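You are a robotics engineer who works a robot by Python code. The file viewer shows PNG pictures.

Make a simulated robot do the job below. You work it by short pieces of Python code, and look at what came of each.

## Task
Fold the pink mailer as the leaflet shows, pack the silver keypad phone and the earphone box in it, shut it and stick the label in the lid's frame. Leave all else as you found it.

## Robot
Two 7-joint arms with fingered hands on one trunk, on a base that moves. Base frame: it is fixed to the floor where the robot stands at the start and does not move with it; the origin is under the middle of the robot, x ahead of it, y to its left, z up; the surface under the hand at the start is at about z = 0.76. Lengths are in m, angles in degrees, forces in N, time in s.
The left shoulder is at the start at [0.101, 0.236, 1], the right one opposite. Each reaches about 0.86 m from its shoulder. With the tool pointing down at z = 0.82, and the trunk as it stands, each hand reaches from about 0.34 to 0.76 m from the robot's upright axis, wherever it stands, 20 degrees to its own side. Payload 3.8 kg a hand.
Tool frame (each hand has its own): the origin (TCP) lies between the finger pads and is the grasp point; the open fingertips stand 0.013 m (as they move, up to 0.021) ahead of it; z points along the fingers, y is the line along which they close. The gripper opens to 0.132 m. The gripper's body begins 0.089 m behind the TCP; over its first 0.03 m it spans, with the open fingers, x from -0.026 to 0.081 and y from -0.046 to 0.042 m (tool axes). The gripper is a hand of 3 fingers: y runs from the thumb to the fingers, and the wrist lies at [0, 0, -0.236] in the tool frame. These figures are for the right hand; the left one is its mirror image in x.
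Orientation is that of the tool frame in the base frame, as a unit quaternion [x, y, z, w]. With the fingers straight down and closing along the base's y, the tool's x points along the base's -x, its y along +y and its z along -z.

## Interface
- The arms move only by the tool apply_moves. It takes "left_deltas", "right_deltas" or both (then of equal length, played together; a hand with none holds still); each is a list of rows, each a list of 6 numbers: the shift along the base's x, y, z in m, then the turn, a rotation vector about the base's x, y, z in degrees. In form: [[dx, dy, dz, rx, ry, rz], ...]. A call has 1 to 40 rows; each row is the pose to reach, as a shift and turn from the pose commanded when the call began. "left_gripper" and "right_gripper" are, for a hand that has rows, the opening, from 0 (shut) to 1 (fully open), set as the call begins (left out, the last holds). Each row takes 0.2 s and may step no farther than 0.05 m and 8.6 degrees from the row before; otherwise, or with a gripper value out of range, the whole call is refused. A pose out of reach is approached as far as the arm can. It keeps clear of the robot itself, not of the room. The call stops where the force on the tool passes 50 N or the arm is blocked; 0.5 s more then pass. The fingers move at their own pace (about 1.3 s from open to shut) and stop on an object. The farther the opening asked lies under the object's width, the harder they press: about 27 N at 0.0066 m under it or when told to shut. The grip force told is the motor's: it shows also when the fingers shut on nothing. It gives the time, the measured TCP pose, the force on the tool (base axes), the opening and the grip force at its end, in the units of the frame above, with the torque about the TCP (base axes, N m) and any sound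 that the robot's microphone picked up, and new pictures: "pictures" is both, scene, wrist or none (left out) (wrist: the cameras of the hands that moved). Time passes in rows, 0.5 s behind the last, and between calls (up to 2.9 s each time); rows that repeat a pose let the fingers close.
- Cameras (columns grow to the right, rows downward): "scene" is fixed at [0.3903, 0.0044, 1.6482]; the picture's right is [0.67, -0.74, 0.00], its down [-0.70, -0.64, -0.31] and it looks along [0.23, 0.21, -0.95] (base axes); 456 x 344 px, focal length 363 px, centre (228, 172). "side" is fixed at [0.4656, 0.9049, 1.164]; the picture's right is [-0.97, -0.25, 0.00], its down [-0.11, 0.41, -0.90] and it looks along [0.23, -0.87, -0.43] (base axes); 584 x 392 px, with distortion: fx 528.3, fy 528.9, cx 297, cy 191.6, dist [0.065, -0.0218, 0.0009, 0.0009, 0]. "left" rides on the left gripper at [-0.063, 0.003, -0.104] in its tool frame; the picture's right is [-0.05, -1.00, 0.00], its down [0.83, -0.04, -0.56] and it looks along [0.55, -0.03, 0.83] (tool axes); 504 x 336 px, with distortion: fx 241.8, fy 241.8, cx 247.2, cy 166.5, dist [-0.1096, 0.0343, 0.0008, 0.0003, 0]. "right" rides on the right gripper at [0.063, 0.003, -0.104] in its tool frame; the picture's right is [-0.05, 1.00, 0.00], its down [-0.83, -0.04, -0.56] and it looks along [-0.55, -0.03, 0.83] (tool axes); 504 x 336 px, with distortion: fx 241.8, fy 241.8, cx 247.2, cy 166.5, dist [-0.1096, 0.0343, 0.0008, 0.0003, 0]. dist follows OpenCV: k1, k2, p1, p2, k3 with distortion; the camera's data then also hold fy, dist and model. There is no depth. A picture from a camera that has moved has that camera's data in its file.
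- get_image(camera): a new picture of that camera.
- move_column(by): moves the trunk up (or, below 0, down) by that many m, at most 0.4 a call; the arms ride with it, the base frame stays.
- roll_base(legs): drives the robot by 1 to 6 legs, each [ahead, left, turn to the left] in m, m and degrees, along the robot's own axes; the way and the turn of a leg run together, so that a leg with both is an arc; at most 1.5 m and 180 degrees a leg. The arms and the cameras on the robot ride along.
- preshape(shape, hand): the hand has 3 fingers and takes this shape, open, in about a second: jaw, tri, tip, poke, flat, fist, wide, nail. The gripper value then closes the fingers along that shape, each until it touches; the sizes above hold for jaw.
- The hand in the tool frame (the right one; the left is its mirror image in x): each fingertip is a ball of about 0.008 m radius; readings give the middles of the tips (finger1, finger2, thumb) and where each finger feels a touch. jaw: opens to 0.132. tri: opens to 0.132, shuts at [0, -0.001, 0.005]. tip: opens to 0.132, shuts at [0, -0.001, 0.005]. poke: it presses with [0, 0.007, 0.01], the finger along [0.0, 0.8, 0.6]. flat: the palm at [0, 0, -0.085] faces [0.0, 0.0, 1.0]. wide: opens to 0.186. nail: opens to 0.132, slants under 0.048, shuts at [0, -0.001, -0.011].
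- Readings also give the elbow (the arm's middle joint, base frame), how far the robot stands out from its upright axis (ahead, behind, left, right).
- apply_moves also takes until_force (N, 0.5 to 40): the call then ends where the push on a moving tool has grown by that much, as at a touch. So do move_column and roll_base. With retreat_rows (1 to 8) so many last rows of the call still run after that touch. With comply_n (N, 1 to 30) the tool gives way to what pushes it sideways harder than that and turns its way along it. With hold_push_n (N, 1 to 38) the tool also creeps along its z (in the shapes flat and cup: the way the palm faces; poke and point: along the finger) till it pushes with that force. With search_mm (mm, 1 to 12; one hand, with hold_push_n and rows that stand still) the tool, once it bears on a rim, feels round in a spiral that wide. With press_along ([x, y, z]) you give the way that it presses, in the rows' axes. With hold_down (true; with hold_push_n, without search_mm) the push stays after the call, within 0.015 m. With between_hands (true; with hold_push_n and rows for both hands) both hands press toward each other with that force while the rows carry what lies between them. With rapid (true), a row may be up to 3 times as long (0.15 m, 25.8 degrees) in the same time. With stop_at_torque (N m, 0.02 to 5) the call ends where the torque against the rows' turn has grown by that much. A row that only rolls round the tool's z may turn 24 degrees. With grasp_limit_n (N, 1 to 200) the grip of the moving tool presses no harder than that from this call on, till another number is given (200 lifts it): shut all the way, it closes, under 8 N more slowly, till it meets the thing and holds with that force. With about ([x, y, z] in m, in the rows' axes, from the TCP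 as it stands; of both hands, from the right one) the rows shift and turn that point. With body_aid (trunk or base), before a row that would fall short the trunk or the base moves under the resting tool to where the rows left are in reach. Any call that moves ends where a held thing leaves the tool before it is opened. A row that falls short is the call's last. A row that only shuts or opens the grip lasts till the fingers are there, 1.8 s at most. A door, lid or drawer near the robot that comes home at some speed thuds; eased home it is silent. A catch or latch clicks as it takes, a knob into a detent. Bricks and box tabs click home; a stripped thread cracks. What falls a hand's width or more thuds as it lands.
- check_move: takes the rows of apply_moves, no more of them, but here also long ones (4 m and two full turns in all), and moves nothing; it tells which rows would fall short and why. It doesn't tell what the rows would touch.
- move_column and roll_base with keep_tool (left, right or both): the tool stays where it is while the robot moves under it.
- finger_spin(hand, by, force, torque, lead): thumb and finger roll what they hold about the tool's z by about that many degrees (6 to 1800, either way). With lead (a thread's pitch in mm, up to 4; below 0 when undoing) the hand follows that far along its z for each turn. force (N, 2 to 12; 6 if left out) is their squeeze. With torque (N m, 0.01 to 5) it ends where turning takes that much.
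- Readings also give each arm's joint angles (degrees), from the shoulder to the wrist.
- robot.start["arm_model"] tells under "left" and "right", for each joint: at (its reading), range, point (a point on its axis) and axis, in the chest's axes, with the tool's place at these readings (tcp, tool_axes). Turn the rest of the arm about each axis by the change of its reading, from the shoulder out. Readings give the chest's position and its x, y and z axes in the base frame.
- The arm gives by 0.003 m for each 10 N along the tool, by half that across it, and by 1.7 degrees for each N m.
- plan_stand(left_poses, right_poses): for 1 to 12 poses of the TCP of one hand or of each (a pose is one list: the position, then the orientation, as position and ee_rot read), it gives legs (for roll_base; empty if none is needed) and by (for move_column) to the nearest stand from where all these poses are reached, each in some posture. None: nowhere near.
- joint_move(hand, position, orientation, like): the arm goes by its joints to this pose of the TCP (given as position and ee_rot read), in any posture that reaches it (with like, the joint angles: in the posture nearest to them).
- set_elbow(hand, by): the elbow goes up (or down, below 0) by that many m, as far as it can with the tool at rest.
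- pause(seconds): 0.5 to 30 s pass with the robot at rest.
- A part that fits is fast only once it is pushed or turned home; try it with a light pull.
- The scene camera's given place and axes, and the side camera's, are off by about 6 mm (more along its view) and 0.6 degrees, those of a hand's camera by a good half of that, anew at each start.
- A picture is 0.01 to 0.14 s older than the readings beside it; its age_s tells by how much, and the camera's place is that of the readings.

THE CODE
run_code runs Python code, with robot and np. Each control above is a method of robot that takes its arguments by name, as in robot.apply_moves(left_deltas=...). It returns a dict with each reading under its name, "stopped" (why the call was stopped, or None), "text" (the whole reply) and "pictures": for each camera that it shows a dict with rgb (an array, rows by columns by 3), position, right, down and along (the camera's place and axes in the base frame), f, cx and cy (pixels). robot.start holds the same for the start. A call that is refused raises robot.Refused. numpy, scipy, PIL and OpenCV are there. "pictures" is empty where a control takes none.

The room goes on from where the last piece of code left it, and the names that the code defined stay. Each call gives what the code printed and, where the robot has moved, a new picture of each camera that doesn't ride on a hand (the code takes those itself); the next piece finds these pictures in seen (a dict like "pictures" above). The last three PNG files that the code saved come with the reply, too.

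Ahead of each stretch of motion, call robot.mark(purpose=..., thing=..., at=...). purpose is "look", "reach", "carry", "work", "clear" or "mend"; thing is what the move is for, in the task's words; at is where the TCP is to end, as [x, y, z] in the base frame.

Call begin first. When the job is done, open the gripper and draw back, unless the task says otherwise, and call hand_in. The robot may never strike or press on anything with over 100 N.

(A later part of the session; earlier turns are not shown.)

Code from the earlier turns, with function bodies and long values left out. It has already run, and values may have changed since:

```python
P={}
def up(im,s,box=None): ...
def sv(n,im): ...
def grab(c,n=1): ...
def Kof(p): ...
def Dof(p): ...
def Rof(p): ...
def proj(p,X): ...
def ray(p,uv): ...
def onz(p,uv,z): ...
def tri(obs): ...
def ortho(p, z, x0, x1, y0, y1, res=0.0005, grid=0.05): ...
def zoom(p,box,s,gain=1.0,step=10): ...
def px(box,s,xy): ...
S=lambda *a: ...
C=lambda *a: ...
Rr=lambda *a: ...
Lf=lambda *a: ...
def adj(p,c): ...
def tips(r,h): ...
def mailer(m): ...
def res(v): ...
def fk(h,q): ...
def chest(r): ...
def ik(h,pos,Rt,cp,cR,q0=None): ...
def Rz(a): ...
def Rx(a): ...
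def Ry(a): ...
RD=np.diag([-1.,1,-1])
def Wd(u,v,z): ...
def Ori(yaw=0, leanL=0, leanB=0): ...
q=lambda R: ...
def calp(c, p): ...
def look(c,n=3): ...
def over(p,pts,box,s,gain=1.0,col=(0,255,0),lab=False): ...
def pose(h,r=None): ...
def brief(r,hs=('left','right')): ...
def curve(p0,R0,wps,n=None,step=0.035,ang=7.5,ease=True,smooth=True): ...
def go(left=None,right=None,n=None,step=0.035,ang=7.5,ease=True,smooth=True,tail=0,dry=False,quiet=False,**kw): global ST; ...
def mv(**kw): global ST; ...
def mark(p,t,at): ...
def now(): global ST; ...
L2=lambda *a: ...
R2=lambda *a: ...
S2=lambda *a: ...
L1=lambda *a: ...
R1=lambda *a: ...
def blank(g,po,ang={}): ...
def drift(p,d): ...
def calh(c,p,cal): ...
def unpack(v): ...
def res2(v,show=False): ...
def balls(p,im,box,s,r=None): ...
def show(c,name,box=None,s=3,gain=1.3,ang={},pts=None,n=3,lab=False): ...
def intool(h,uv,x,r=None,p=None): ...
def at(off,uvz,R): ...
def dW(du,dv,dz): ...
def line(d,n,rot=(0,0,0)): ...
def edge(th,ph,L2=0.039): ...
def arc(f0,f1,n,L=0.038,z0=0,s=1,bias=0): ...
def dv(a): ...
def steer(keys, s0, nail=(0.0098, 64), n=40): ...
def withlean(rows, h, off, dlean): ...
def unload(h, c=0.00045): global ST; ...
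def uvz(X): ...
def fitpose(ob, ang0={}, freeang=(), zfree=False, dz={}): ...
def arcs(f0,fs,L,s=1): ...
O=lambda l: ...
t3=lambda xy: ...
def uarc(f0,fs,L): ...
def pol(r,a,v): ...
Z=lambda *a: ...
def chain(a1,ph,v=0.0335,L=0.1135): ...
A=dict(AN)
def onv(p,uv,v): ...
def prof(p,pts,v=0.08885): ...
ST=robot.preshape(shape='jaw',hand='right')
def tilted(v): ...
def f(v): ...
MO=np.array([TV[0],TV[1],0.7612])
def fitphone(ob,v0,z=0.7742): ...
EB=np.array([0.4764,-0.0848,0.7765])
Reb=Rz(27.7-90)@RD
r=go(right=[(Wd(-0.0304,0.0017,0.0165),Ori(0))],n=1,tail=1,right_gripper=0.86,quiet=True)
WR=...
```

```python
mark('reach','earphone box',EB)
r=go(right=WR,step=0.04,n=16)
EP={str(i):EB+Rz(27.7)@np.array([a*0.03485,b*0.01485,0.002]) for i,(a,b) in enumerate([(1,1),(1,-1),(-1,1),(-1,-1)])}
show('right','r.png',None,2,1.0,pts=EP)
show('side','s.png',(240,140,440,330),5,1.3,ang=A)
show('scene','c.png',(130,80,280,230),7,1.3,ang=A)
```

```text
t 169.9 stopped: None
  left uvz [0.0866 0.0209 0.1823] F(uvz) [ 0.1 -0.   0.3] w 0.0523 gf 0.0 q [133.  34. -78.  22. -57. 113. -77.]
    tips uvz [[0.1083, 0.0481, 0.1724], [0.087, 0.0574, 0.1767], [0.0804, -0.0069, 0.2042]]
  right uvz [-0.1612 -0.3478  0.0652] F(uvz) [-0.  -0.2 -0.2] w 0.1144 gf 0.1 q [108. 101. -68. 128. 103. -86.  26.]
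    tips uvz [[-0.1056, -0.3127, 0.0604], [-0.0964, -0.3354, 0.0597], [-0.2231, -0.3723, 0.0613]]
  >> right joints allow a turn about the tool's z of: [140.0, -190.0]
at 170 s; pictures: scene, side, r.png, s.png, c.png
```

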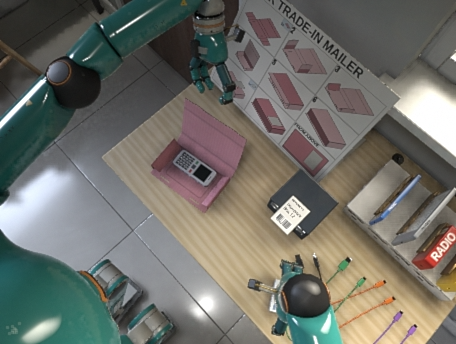

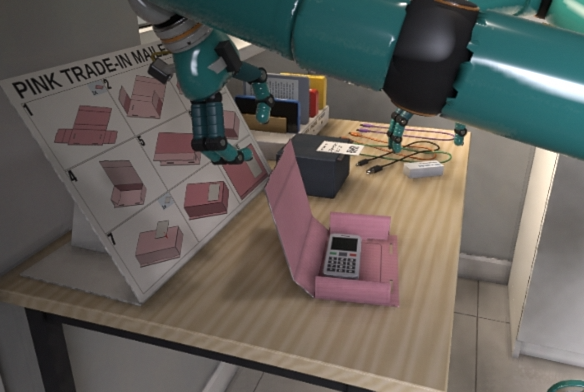

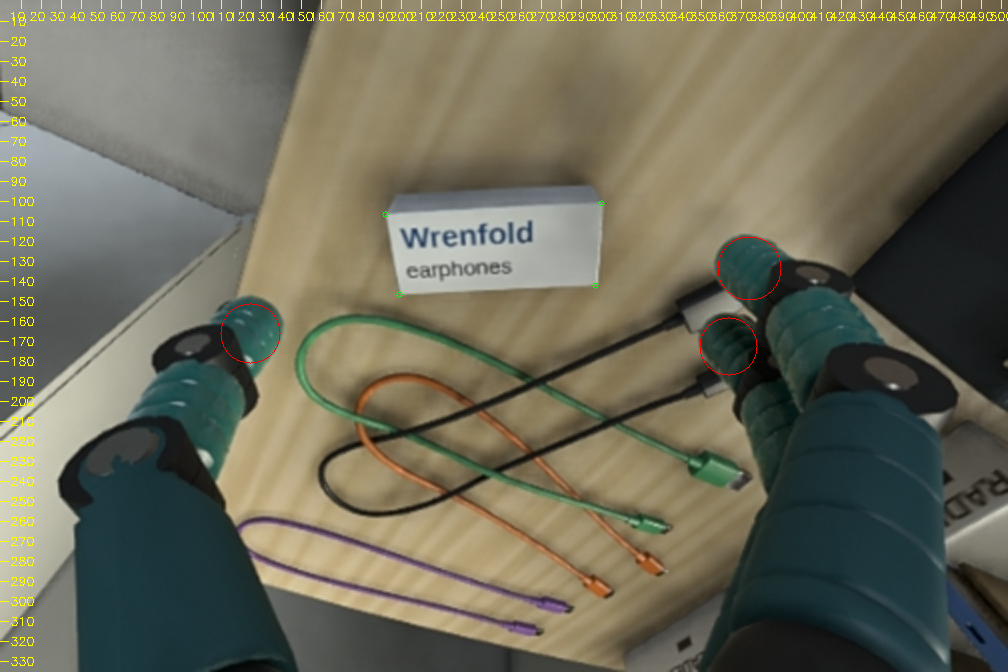

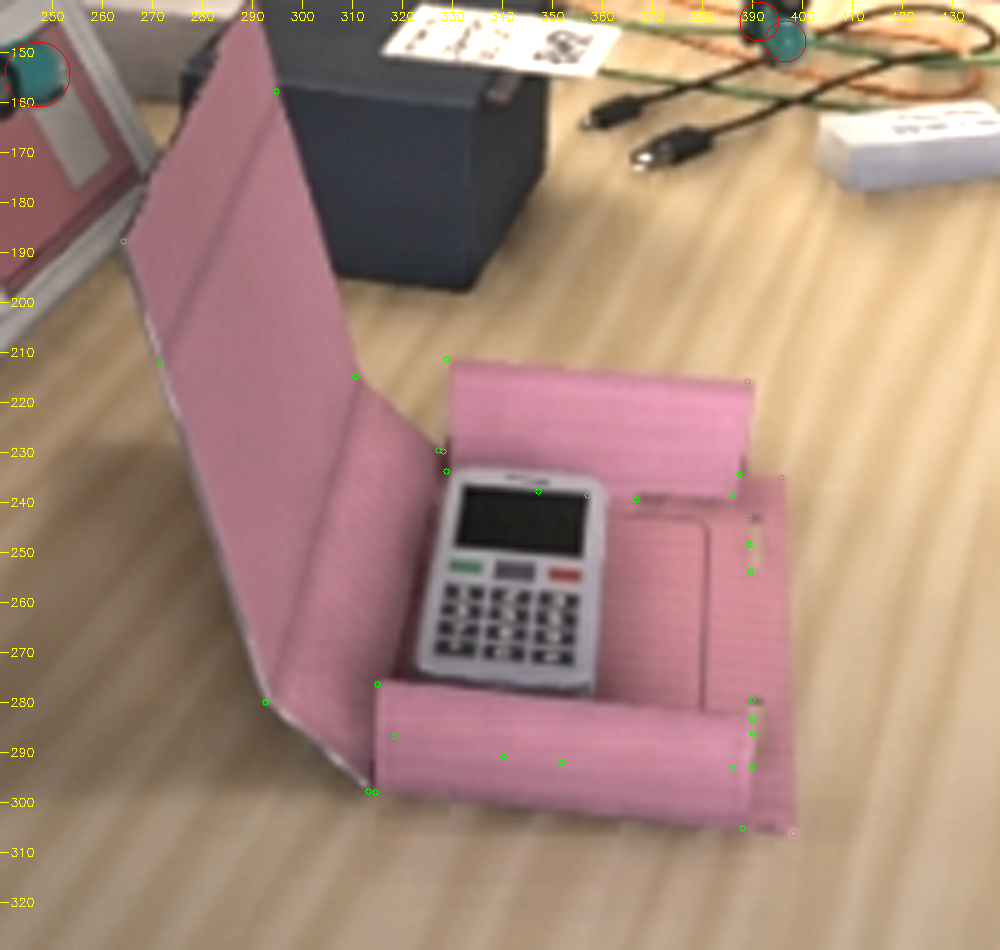

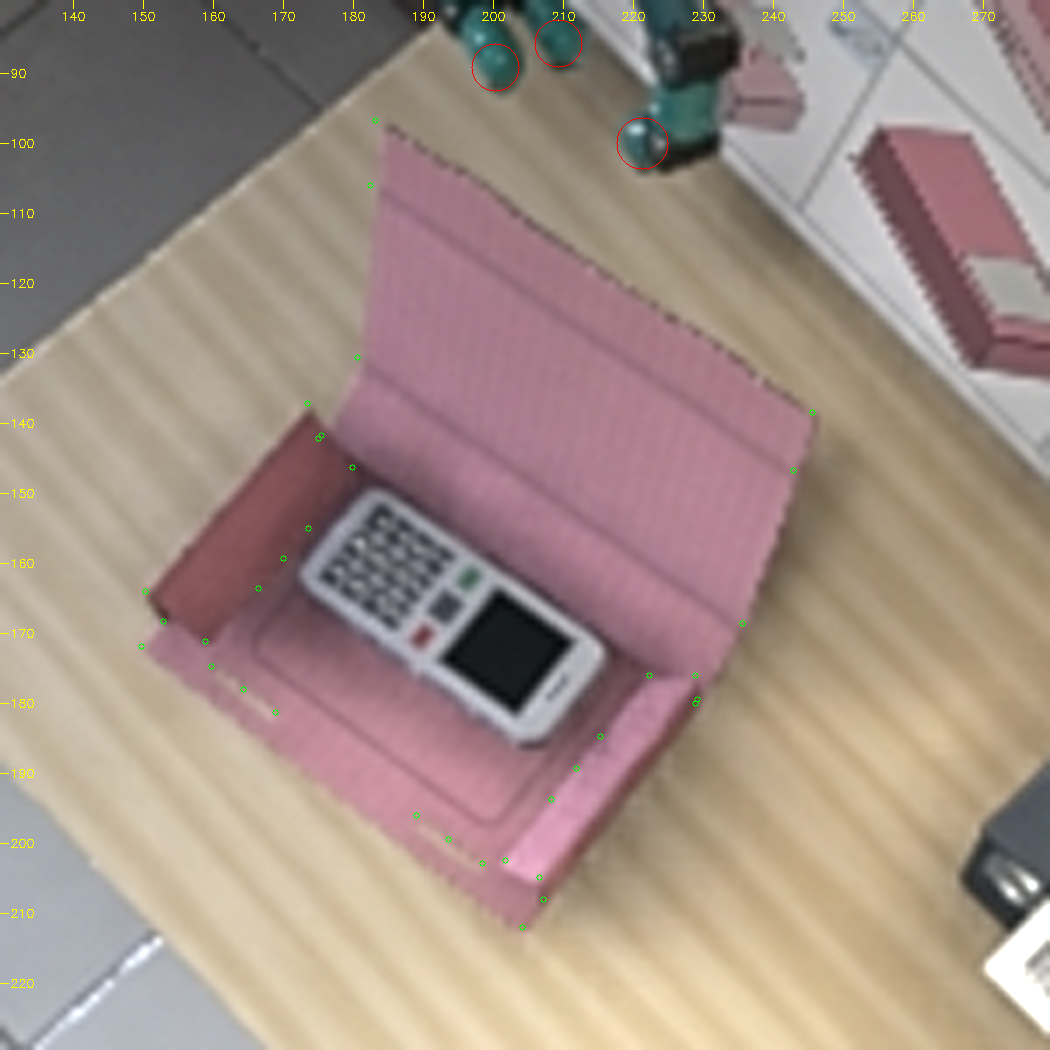

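```python
Rb=Rz(27.7)
for uv in [(338,155),(300,173),(180,157),(150,180)]: print((Rb.T@(np.ravel(onz(P['right'],uv,0.762))-EB)).round(4))
r=go(right=[(EB+[0.0003,0.0003,0.0002],Reb)],n=4,right_gripper=0.68,quiet=True); print(pose('right')[0],r['right_wrist_force'],r['right_grip_width'])
show('right','r.png',None,2,1.0,pts=EP)
```

```text
[ 0.0727 -0.0372 -0.0145]
[ 0.0424 -0.0535 -0.0145]
[-0.0562 -0.0322 -0.0145]
[-0.0877 -0.0539 -0.0145]
[ 0.4755 -0.0837  0.7765] [-0.6, 0.5, 0.2] 0.0913
at 171 s; pictures: scene, side, r.png
```

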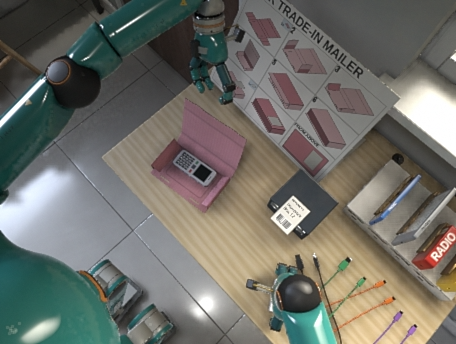

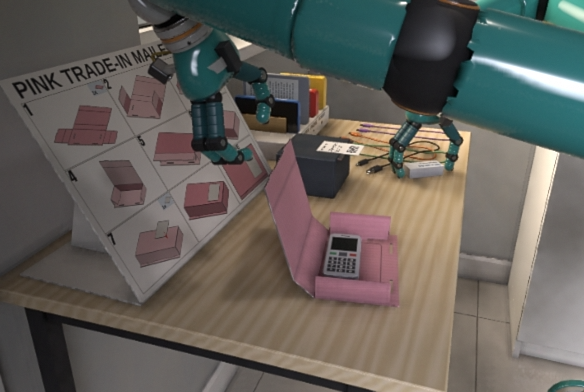

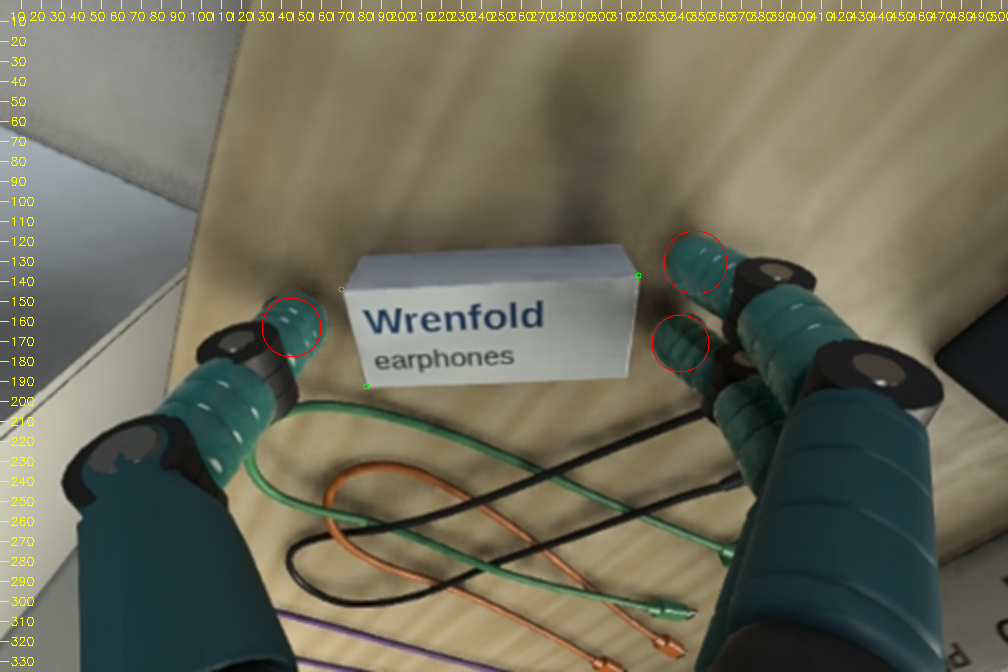

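```python
r=mv(right_deltas=[[0.0006,-0.0011,0,0,0,0]]*2,right_gripper=0.0,grasp_limit_n=10)
p,R=pose('right'); print(p,(tips(ST,'right')-p)@R)
show('right','r.png',(120,90,400,230),4,1.0,pts=EP)
```

```text
t 172.1 stopped: None
  left uvz [0.0875 0.019  0.1822] F(uvz) [-0.4 -1.3 -0.2] w 0.0523 gf 0.1 q [133.  34. -78.  22. -57. 113. -77.]
    tips uvz [[0.1092, 0.0462, 0.1723], [0.0879, 0.0555, 0.1766], [0.0813, -0.0088, 0.2041]]
  right uvz [-0.1605 -0.347   0.0153] F(uvz) [ 0.2 -1.4 -0.6] w 0.0694 gf 0.0 q [104.  99. -74. 129.  96. -79.  27.]
    tips uvz [[-0.1267, -0.32, 0.0091], [-0.1187, -0.3436, 0.0103], [-0.2019, -0.3639, 0.0112]]
  >> right_touch: [-, [-0.0106, 0.0335, 0.0062], [-0.0003, -0.0373, 0.0037]]
  >> right joints allow a turn about the tool's z of: [140.0, -200.0]
[ 0.4773 -0.0845  0.7765] [[ 0.0126  0.0414  0.0063]
 [-0.0123  0.0401  0.005 ]
 [-0.0003 -0.0447  0.0041]]
at 172 s; pictures: scene, side, r.png
```

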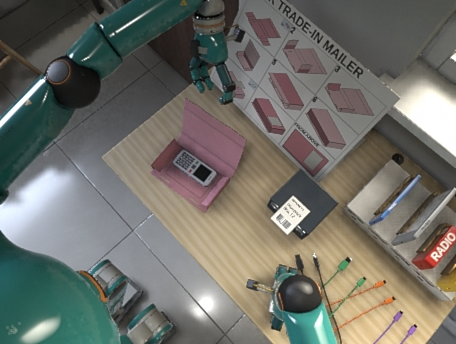

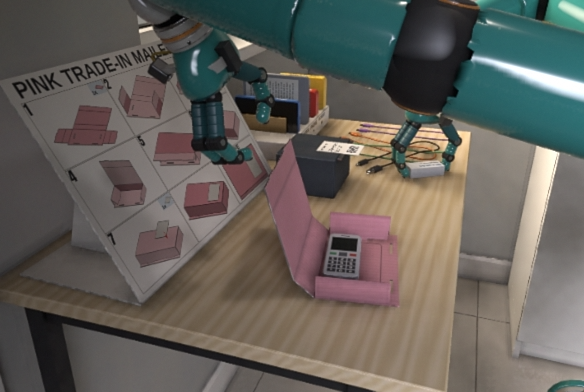

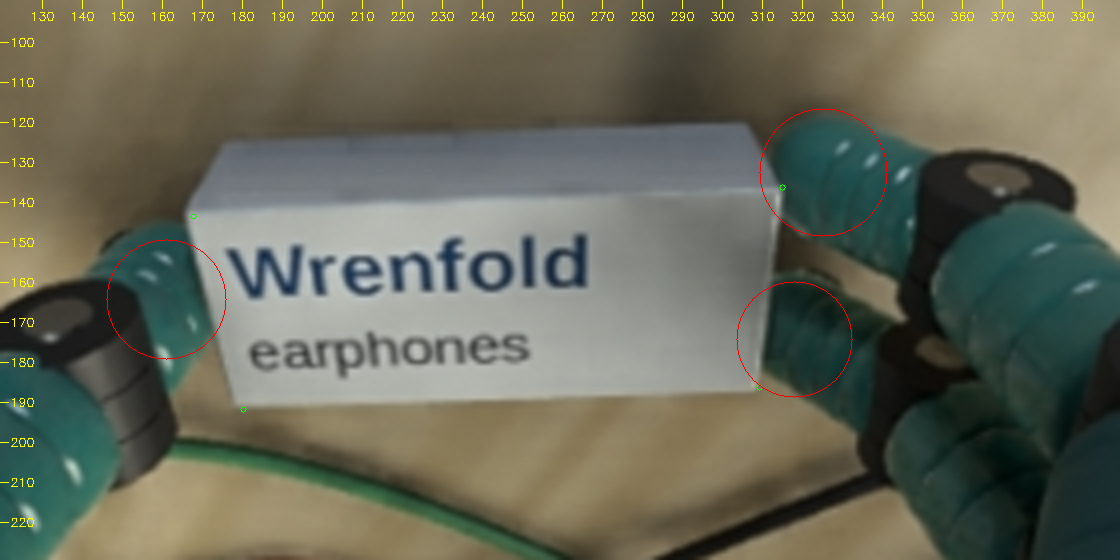

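```python
mark('reach','lid of the mailer',Wd(0.08,0.03,0.085))
ST=robot.preshape(shape='jaw',hand='left'); brief(ST)
p,R=pose('right'); print(p,(tips(ST,'right')-p)@R)
MO=MO+dW(-0.001,0,0)
LA=np.array([0.012,0.018,0.005])   # left near finger at opening 0.02
def lidball(a1,ph,d,v=0.045,r=0.0095):
    q=0.0358*dv(a1)+d*dv(ph)+r*dv(ph-90); return (q[0],v,q[1])
print(lidball(42,75,0.055))
p0,R0_=pose('right')
WR=[(p0+[0,0,0.012],R0_),(p0+[0.0,0.01,0.055],R0_),(np.array([0.48,0.03,0.85]),Rz(-40)@RD),(np.array([0.51,0.19,0.845]),Rz(-6)@RD),(Wd(-0.0765,0.0,0.066),Ori(0)),(Wd(-0.0765,0.002,0.040),Ori(0))]
WL=[at(LA,(0.095,0.045,0.135),Ori(0,18,-12)),at(LA,(0.075,0.045,0.085),Ori(0,15,-10))]
go(left=WL,right=WR,dry=True,step=0.04)
```

```text
t 173.0 stopped: None
  left uvz [0.0875 0.019  0.1821] F(uvz) [-0.4  0.2  0.4] w 0.1254 gf 0.1 q [133.  34. -78.  22. -57. 113. -77.]
    tips uvz [[0.1146, 0.0746, 0.1449], [0.0916, 0.0829, 0.1497], [0.0678, -0.047, 0.2098]]
  right uvz [-0.1605 -0.347   0.0153] F(uvz) [-0.5  0.4 -0.4] w 0.0669 gf 3.5 q [104.  99. -74. 129.  96. -79.  27.]
    tips uvz [[-0.1296, -0.3214, 0.01], [-0.1199, -0.3435, 0.0094], [-0.2019, -0.3639, 0.0112]]
  >> right_touch: [[0.0115, 0.0324, 0.0063], [-0.011, 0.0313, 0.0052], [-0.0006, -0.0382, 0.0038]]
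[ 0.4773 -0.0845  0.7765] [[ 0.0123  0.0382  0.0054]
 [-0.0118  0.039   0.0059]
 [-0.0003 -0.0447  0.0041]]
(np.float64(0.0500159275824755), 0.045, np.float64(0.07462201522507193))
15 every row is in reach
left fingertips at the last pose, as now bent (base frame): [[0.687, 0.384, 0.829], [0.664, 0.383, 0.833], [0.691, 0.242, 0.87]]
right fingertips at the last pose, as now bent (base frame): [[0.507, 0.309, 0.795], [0.531, 0.311, 0.795], [0.528, 0.226, 0.797]]
at 173 s; pictures: scene, side
```

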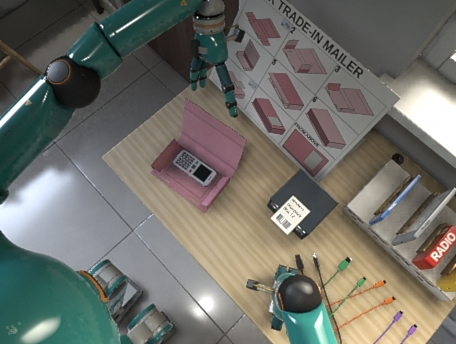

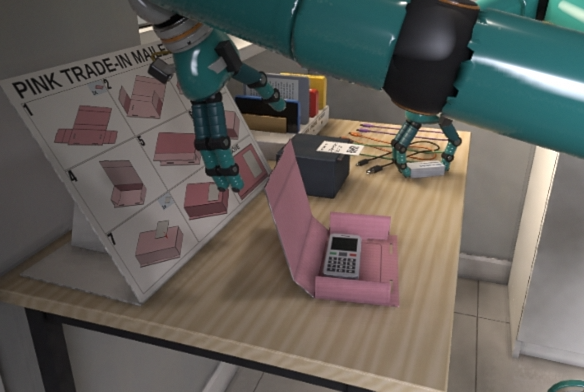

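```python
mark('carry','earphone box',Wd(-0.0765,0.002,0.0168))
r=go(left=WL,right=WR,step=0.04,n=16,left_gripper=0.15,right_gripper=0.0)
for h in ('left','right'):
    p,R=pose(h); print(p,((tips(ST,h)-p)@R).round(4).tolist())
show('right','r.png',None,2,1.2,ang=A)
show('side','s.png',(220,120,440,330),5,1.3,ang=A)
show('left','l.png',None,2,1.3,ang=A)
```

```text
t 176.8 stopped: None
  left uvz [0.0868 0.0282 0.0946] F(uvz) [-0.4 -0.4 -0.8] w 0.0211 gf 0.0 q [125.  49. -81.  61. -63.  89. -46.]
    tips uvz [[0.0981, 0.0438, 0.0838], [0.0741, 0.0448, 0.0869], [0.0855, 0.0087, 0.0958]]
  right uvz [-0.0777  0.0018  0.0395] F(uvz) [ 0.3 -0.1 -0.6] w 0.0647 gf 9.8 q [121.  34. -73.  96.  92. -92.  -7.]
    tips uvz [[-0.0893, 0.0398, 0.0344], [-0.0651, 0.0394, 0.0333], [-0.0777, -0.0424, 0.0358]]
  >> right_touch: [[0.0124, 0.032, 0.0051], [-0.0112, 0.0328, 0.0046], [0.0004, -0.0376, 0.0041]]
  >> left joints allow a turn about the tool's z of: [130.0, -240.0]
  >> right joints allow a turn about the tool's z of: [180.0, -160.0]
[0.6835 0.3142 0.8558] [[-0.0122, 0.0179, 0.0043], [0.012, 0.018, 0.0053], [0.0005, -0.0192, 0.0041]]
[0.5226 0.2709 0.8007] [[0.0117, 0.038, 0.005], [-0.0125, 0.0377, 0.0062], [-0.0002, -0.0442, 0.0037]]
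at 177 s; pictures: scene, side, r.png, s.png, l.png
```

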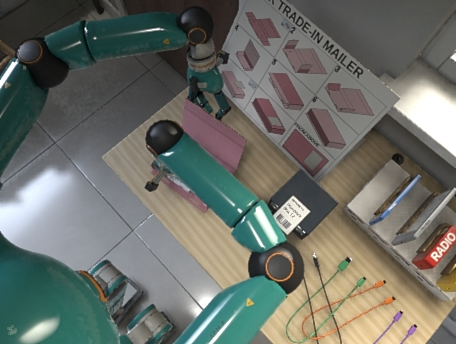

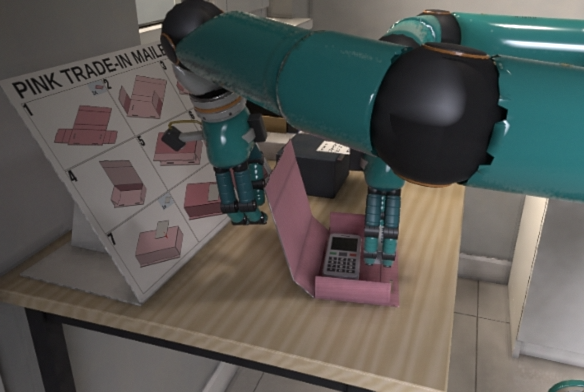

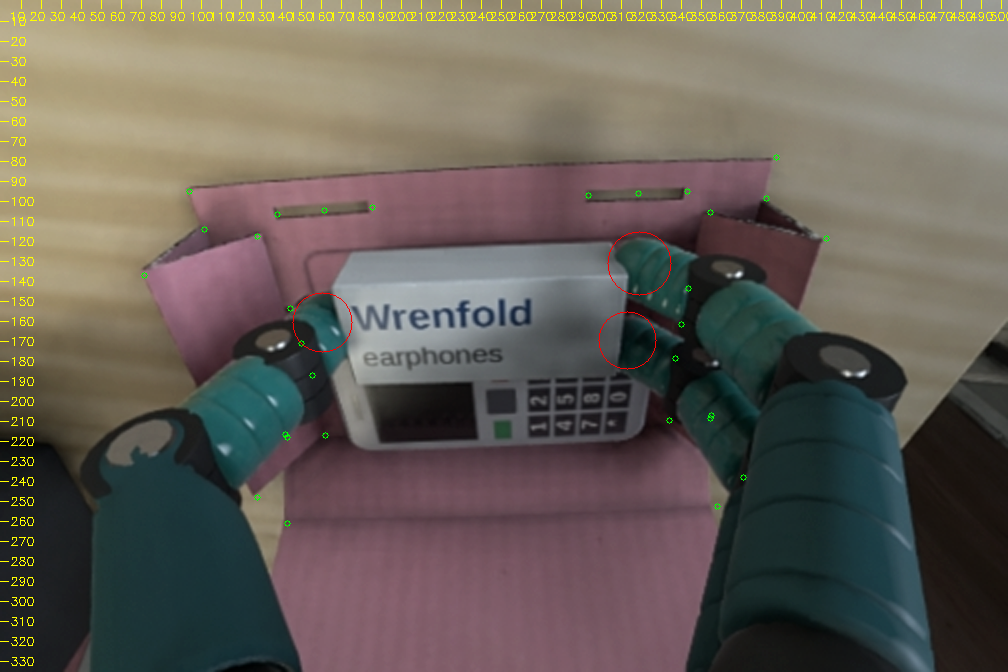

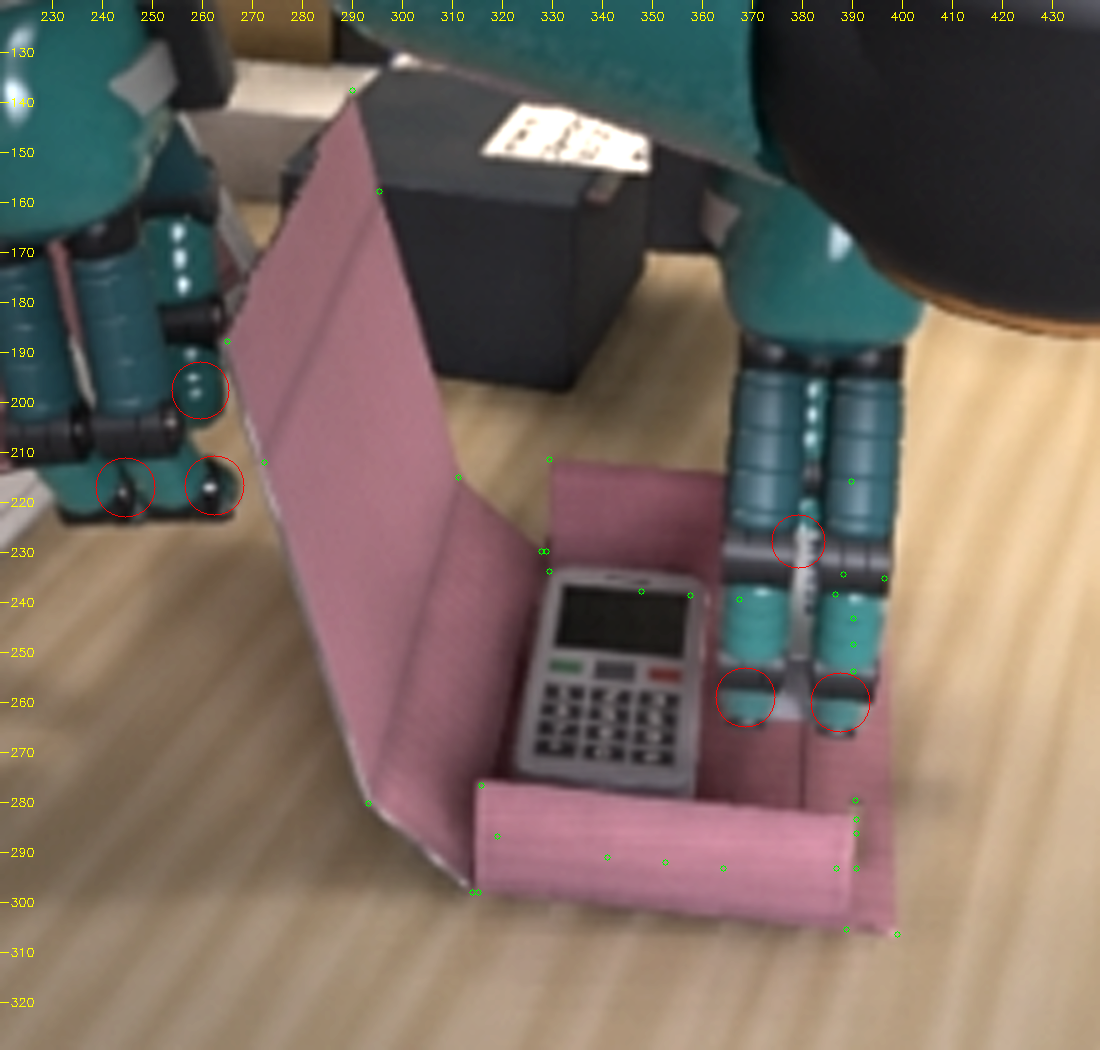

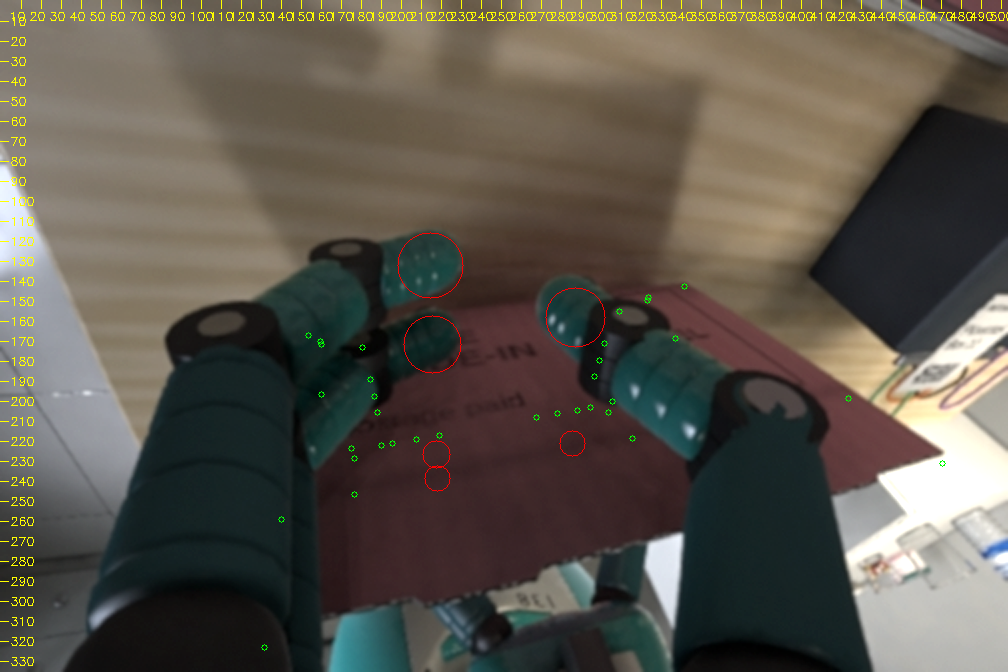

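```python
r=go(right=[(Wd(-0.0752,0.003,0.0162),Ori(0))],n=4)
show('right','r.png',None,2,1.2,ang=A)
```

```text
t 178.0 stopped: None
  left uvz [0.0868 0.0281 0.0946] F(uvz) [0.5 0.6 1. ] w 0.0211 gf 0.0 q [125.  49. -81.  61. -63.  89. -46.]
    tips uvz [[0.098, 0.0437, 0.0838], [0.074, 0.0447, 0.0869], [0.0855, 0.0086, 0.0958]]
  right uvz [-0.0746  0.0034  0.0164] F(uvz) [-0.4 -0.9  1.1] w 0.0647 gf 10.3 q [120.  33. -75.  96.  90. -90.  -8.]
    tips uvz [[-0.0865, 0.0413, 0.0113], [-0.0635, 0.0412, 0.0113], [-0.0741, -0.0409, 0.0128]]
  >> right_touch: [[0.0127, 0.0317, 0.0052], [-0.0106, 0.0329, 0.0045], [-0.0001, -0.0378, 0.0041]]
  >> right joints allow a turn about the tool's z of: [180.0, -160.0]
at 178 s; pictures: scene, side, r.png
```

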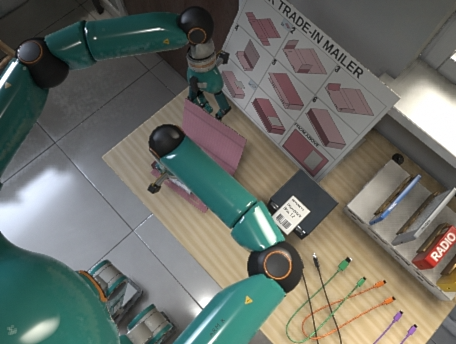

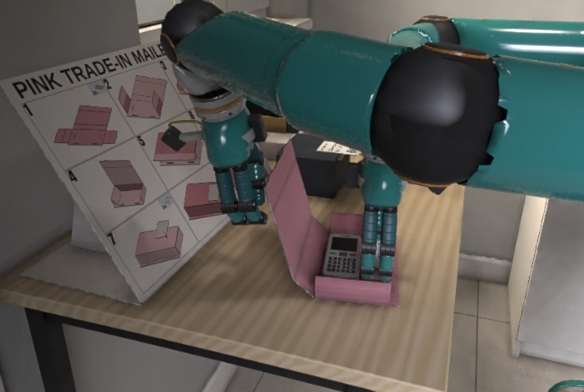

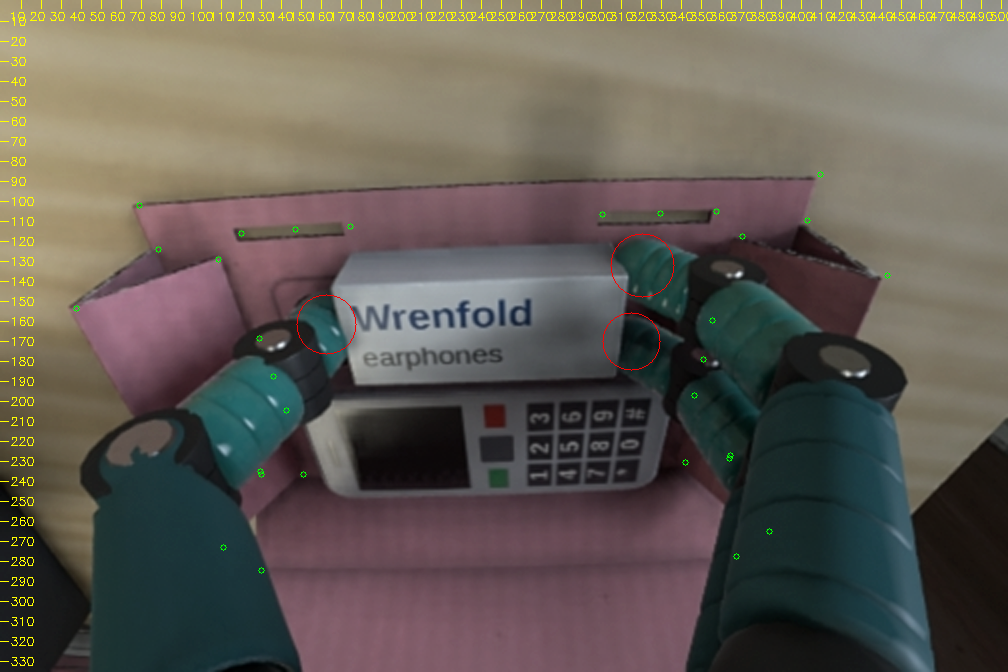

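```python
F1=np.array([0.012,0.0485,0.0052])
WR=[at(F1,(-0.0866,0.0519,0.0115),Ori(0,0,0)),at(F1,(-0.087,0.052,0.0115),Ori(0,0,12)),at(F1,(-0.0875,0.052,0.011),Ori(0,0,24)),at(F1,(-0.088,0.052,0.0098),Ori(0,0,36))]
go(right=WR[1:],dry=True)
mark('clear','earphone box',WR[0][0])
r=mv(right_deltas=[[0.]*6],right_gripper=0.615)
```

```text
7 every row is in reach
right fingertips at the last pose, as now bent (base frame): [[0.508, 0.309, 0.771], [0.527, 0.311, 0.785], [0.525, 0.228, 0.779]]
t 179.1 stopped: None
  left uvz [0.0868 0.0281 0.0946] F(uvz) [-0.7 -0.2 -0.6] w 0.0211 gf 0.1 q [125.  49. -81.  61. -63.  89. -46.]
    tips uvz [[0.098, 0.0437, 0.0838], [0.074, 0.0447, 0.0869], [0.0855, 0.0086, 0.0958]]
  right uvz [-0.0746  0.0031  0.0165] F(uvz) [-0.  -1.   0.6] w 0.0803 gf 0.0 q [120.  33. -75.  96.  90. -90.  -8.]
    tips uvz [[-0.0877, 0.0506, 0.0103], [-0.0634, 0.0504, 0.0105], [-0.074, -0.0479, 0.0124]]
  >> left_mean force: [0.07, 0.12, -0.19]
  >> right_mean force: [-0.19, 0.27, 0.42]
  >> right joints allow a turn about the tool's z of: [180.0, -160.0]
at 179 s; pictures: scene, side
```

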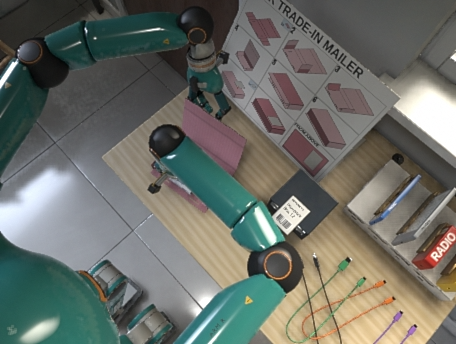

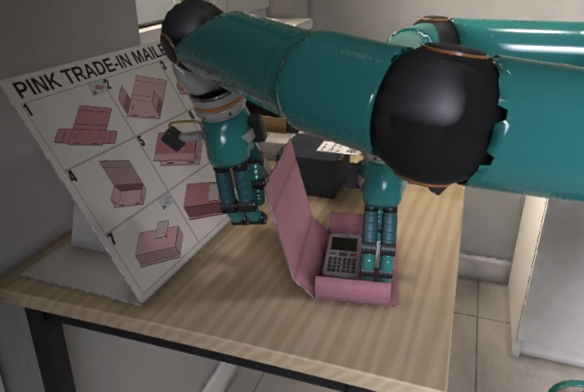

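```python
mark('work','hold the mailer down',WR[-1][0])
r=go(right=WR[1:],quiet=True); print(r['right_wrist_force'])
r=mv(right_deltas=[[0.]*6]*3,hold_push_n=8,press_along=[0,0,-1],hold_down=True)
def lidway(L):
    return [at(LA,lidball(a1,ph,d),Ori(0,l,b)) for a1,ph,d,l,b in L]
WL=lidway([(42,75,0.057,15,-10),(50,93,0.056,14,-8),(58,111,0.054,13,-6),(66,128,0.052,12,-4),(76,140,0.051,11,-2)])
go(left=WL,dry=True,step=0.012)
show('side','s.png',(220,120,470,330),4,1.3,ang=A)
```

```text
[0.3, -1.6, 1.2]
t 181.7 stopped: None
  left uvz [0.0863 0.0284 0.0949] F(uvz) [0.2 0.8 0.1] w 0.0211 gf 0.0 q [126.  50. -81.  61. -64.  89. -46.]
    tips uvz [[0.0976, 0.044, 0.0842], [0.0736, 0.045, 0.0872], [0.0851, 0.0088, 0.096]]
  right uvz [-0.0824  0.0042  0.021 ] F(uvz) [-0.7 -0.6  6.9] w 0.081 gf 0.1 q [124.  34. -86. 123.  55. -93.  24.]
    tips uvz [[-0.0893, 0.0531, 0.0111], [-0.0696, 0.0528, 0.0231], [-0.0805, -0.0456, 0.0174]]
  >> left_mean force: [-0.23, 0.16, 0.2]
  >> right_mean force: [0.48, -0.5, 5.48]
  >> right_still pressing with: 8
  >> right_touch: [[0.0164, 0.0503, 0.0141], -, -]
  >> right joints allow a turn about the tool's z of: [170.0, -220.0]
11 every row is in reach
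left fingertips at the last pose, as now bent (base frame): [[0.596, 0.322, 0.834], [0.572, 0.32, 0.835], [0.588, 0.285, 0.842]]
at 182 s; pictures: scene, side, s.png
```

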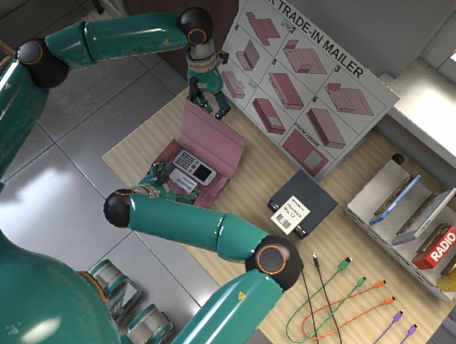

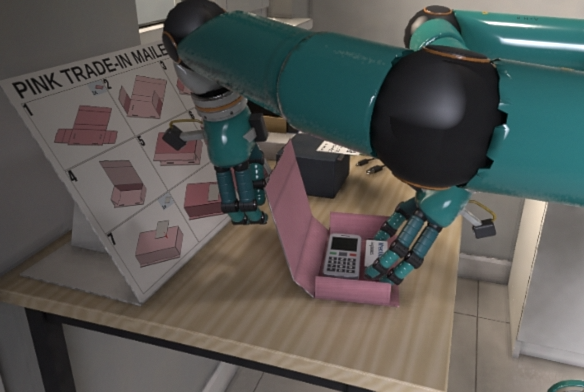

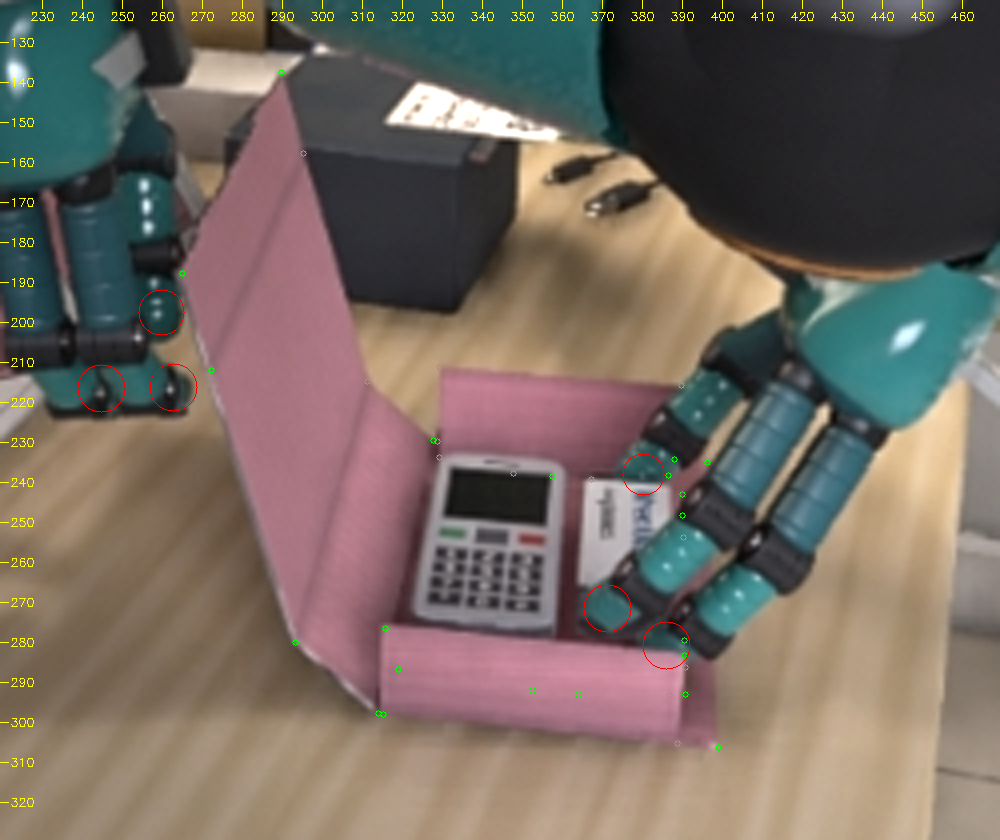

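```python
mark('work','shut the lid',WL[-1][0])
r=go(left=WL,n=11)
A['B']=(76,64,0)
show('side','s.png',(270,140,470,330),5,1.3,ang=A)
```

```text
t 184.4 stopped: None
  left uvz [-0.0117  0.0284  0.0822] F(uvz) [ 0.4 -0.8  0.6] w 0.02 gf 0.2 q [127.  62. -83. 100. -72.  77. -20.]
    tips uvz [[0.0003, 0.045, 0.0741], [-0.0249, 0.0437, 0.0748], [-0.0124, 0.0088, 0.0819]]
  right uvz [-0.0826  0.0038  0.0212] F(uvz) [ 0.5 -2.   7.3] w 0.0818 gf 0.0 q [123.  33. -87. 123.  54. -92.  24.]
    tips uvz [[-0.0884, 0.0524, 0.0107], [-0.0698, 0.0524, 0.0234], [-0.0806, -0.046, 0.0174]]
  >> left_touch: [-, [0.0152, 0.0152, 0.0142], -]
  >> right_still pressing with: 8
  >> right_touch: [[0.0164, 0.0516, 0.0144], -, -]
  >> left joints allow a turn about the tool's z of: [150.0, -220.0]
at 184 s; pictures: scene, side, s.png
```

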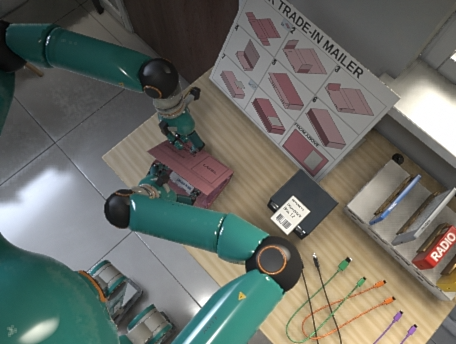

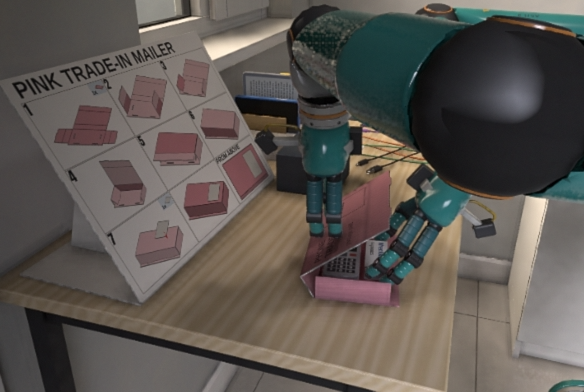

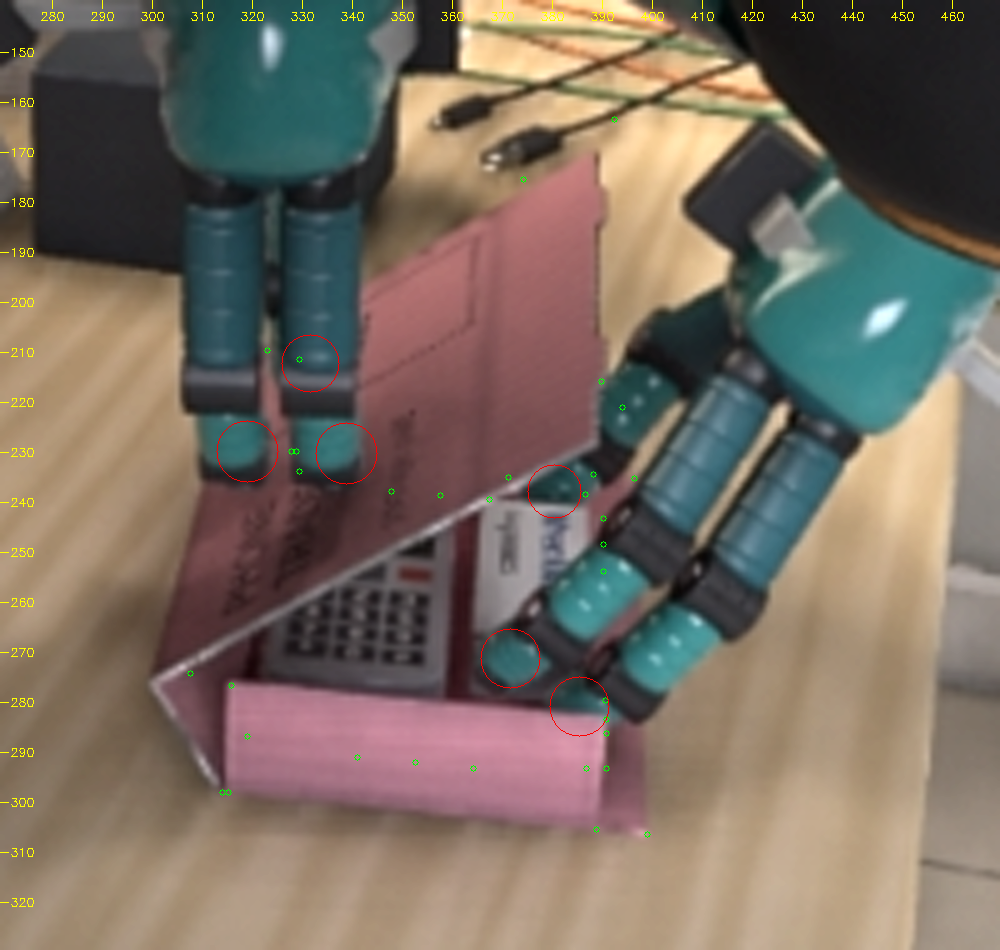

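```python
prof(P['side'],[(398.5,306),(313.5,297.5),(300,276),(367.5,240),(389,227.5)])
print(r['text'][:420])
```

```text
[-0.1049  0.0888  0.0005] len 0.1056 ang 0.1
[0.0007 0.0888 0.0005] len 0.0351 ang 60.2
[0.0182 0.0888 0.031 ] len 0.0995 ang 143.5
[-0.0619  0.0888  0.0901] len 0.0302 ang 141.2
[-0.0854  0.0888  0.109 ]
t: 184.4
left_position: [0.5855, 0.3042, 0.8434]
left_ee_rot: [-0.049, 0.994, -0.097, -0.016]
left_wrist_force: [0.5, -0.8, 0.6]
left_torque: [0.02, 0.0, 0.0]
left_grip_width: 0.02
left_grasp_force: 0.2
left_shape: jaw
left_fingertips: [[-0.0122, 0.0179, 0.0043], [0.013, 0.0164, 0.0049], [0.0005, -0.0192, 0.0041]]
left_touch: [-, [0.0152, 0.0152, 0.0142], -]
left_joint angles: [126.9, 62.2, -83.4, 99.6, -71.6, 77.1,
at 184 s; pictures: none, as the robot has not moved
```

```python
WL=[at(LA,(0.008,0.045,0.073),Ori(0,11,-4)),at(LA,(0.034,0.045,0.054),Ori(0,10,-7)),at(LA,(0.039,0.045,0.0255),Ori(0,9,-8))]
mark('reach','back wall of the mailer',WL[-1][0])
rows=curve(*pose('left'),WL,7)
r=mv(left_deltas=[[float(x) for x in q] for q in rows],right_deltas=[[0,0,-0.003*(i+1)/7,0,0,0] for i in range(7)])
A['B']=(42,55,0)
show('side','s.png',(250,140,450,330),5,1.3,ang=A)
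```

```text
t 186.3 stopped: None
  left uvz [0.0519 0.0288 0.0297] F(uvz) [-0.1 -0.3  0. ] w 0.0202 gf 0.1 q [121.  52. -84.  76. -70.  81. -35.]
    tips uvz [[0.0634, 0.0456, 0.021], [0.039, 0.0461, 0.0221], [0.051, 0.0092, 0.0288]]
  right uvz [-0.0823  0.0044  0.0205] F(uvz) [-0.3 -2.3 12.8] w 0.0813 gf 0.1 q [123.  33. -87. 123.  54. -92.  24.]
    tips uvz [[-0.0891, 0.052, 0.0105], [-0.0694, 0.053, 0.023], [-0.0805, -0.0454, 0.0164]]
  >> right_touch: [[0.0161, 0.0493, 0.0142], -, -]
  >> left joints allow a turn about the tool's z of: [140.0, -230.0]
  >> right joints allow a turn about the tool's z of: [170.0, -220.0]
at 186 s; pictures: scene, side, s.png
```

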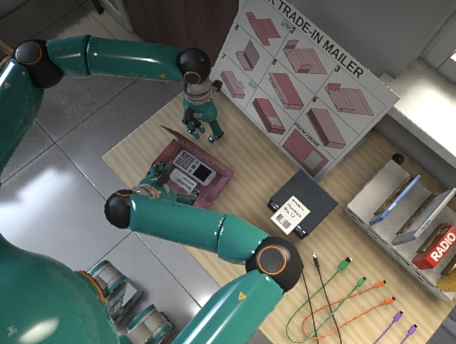

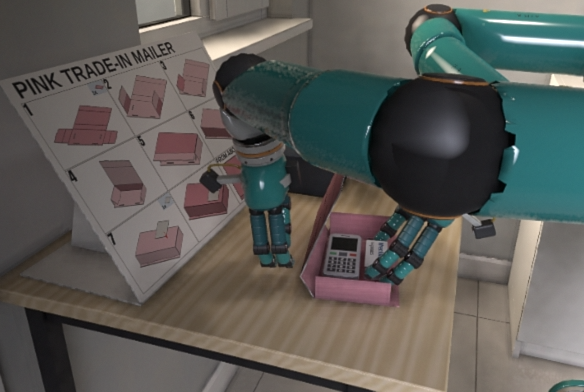

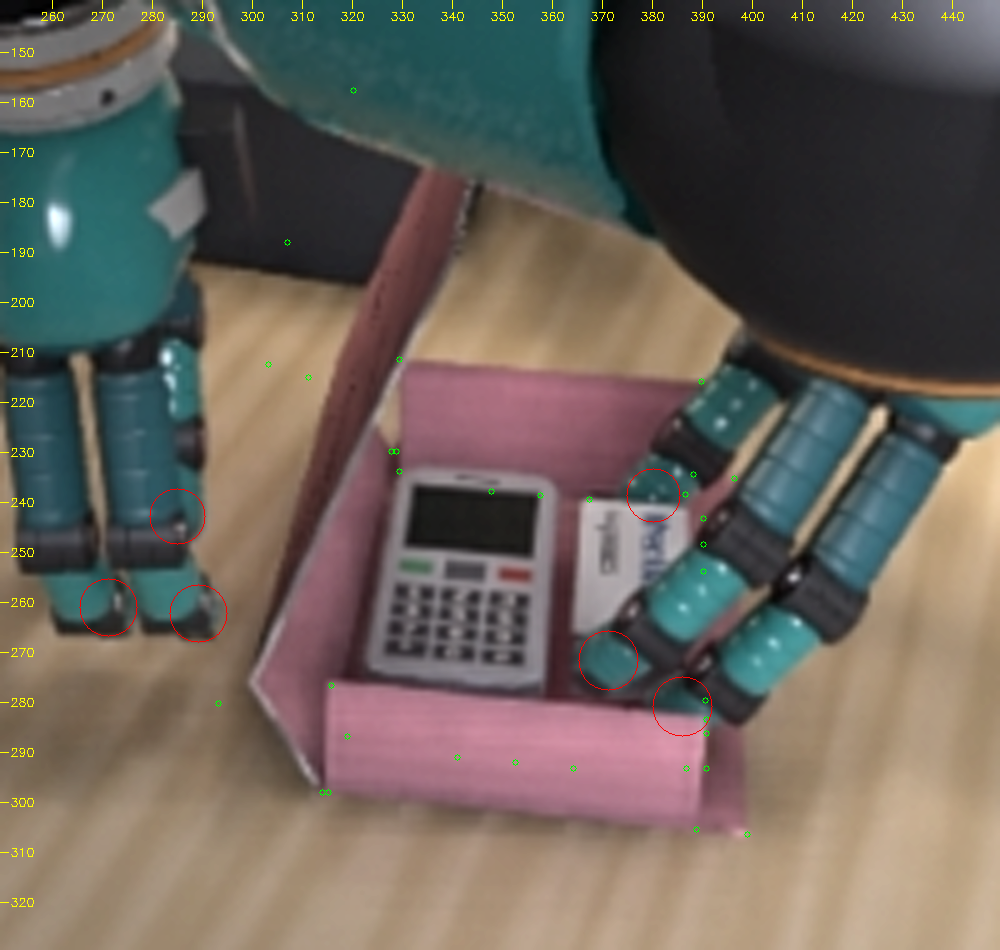

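```python
prof(P['side'],[(398.5,306),(313.5,297.5),(300,276),(335,201),(345,177)])
```

```text
[-0.1049  0.0888  0.0005] len 0.1056 ang 0.1
[0.0007 0.0888 0.0005] len 0.0351 ang 60.2
[0.0182 0.0888 0.031 ] len 0.1144 ang 110.5
[-0.0219  0.0888  0.1381] len 0.0325 ang 108.3
[-0.0321  0.0888  0.1689]
at 186 s; pictures: none, as the robot has not moved
```

```python
WL=[at(LA,(0.029,0.045,0.027),Ori(0,9,-7)),at(LA,(0.0185,0.045,0.0305),Ori(0,9,-6)),at(LA,(0.0065,0.045,0.0305),Ori(0,9,-5))]
mark('work','fold the back wall upright',WL[-1][0])
rows=curve(*pose('left'),WL,7); rows.append(rows[-1])
r=mv(left_deltas=[[float(x) for x in q] for q in rows],right_deltas=[[0,0,-0.002*min(1,(i+1)/2),0,0,0] for i in range(8)])
A['B']=(90,50,0)
show('side','s.png',(250,140,450,330),5,1.3,ang=A)
```

```text
t 188.2 stopped: None
  left uvz [0.0206 0.0272 0.0394] F(uvz) [4.3 1.4 0.6] w 0.0211 gf 0.0 q [123.  56. -86.  88. -72.  78. -27.]
    tips uvz [[0.0325, 0.044, 0.0315], [0.0079, 0.045, 0.0337], [0.0197, 0.0076, 0.0382]]
  right uvz [-0.082   0.0046  0.0215] F(uvz) [-0.9 -3.6 16.6] w 0.081 gf 0.0 q [123.  34. -87. 123.  53. -92.  24.]
    tips uvz [[-0.089, 0.0523, 0.0118], [-0.0693, 0.0533, 0.0243], [-0.08, -0.0451, 0.0172]]
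  >> left_touch: [-, [0.0173, 0.0178, 0.0046], -]
  >> right_touch: [[0.015, 0.0498, 0.0136], -, -]
  >> left joints allow a turn about the tool's z of: [140.0, -230.0]
  >> right joints allow a turn about the tool's z of: [170.0, -220.0]
at 188 s; pictures: scene, side, s.png
```

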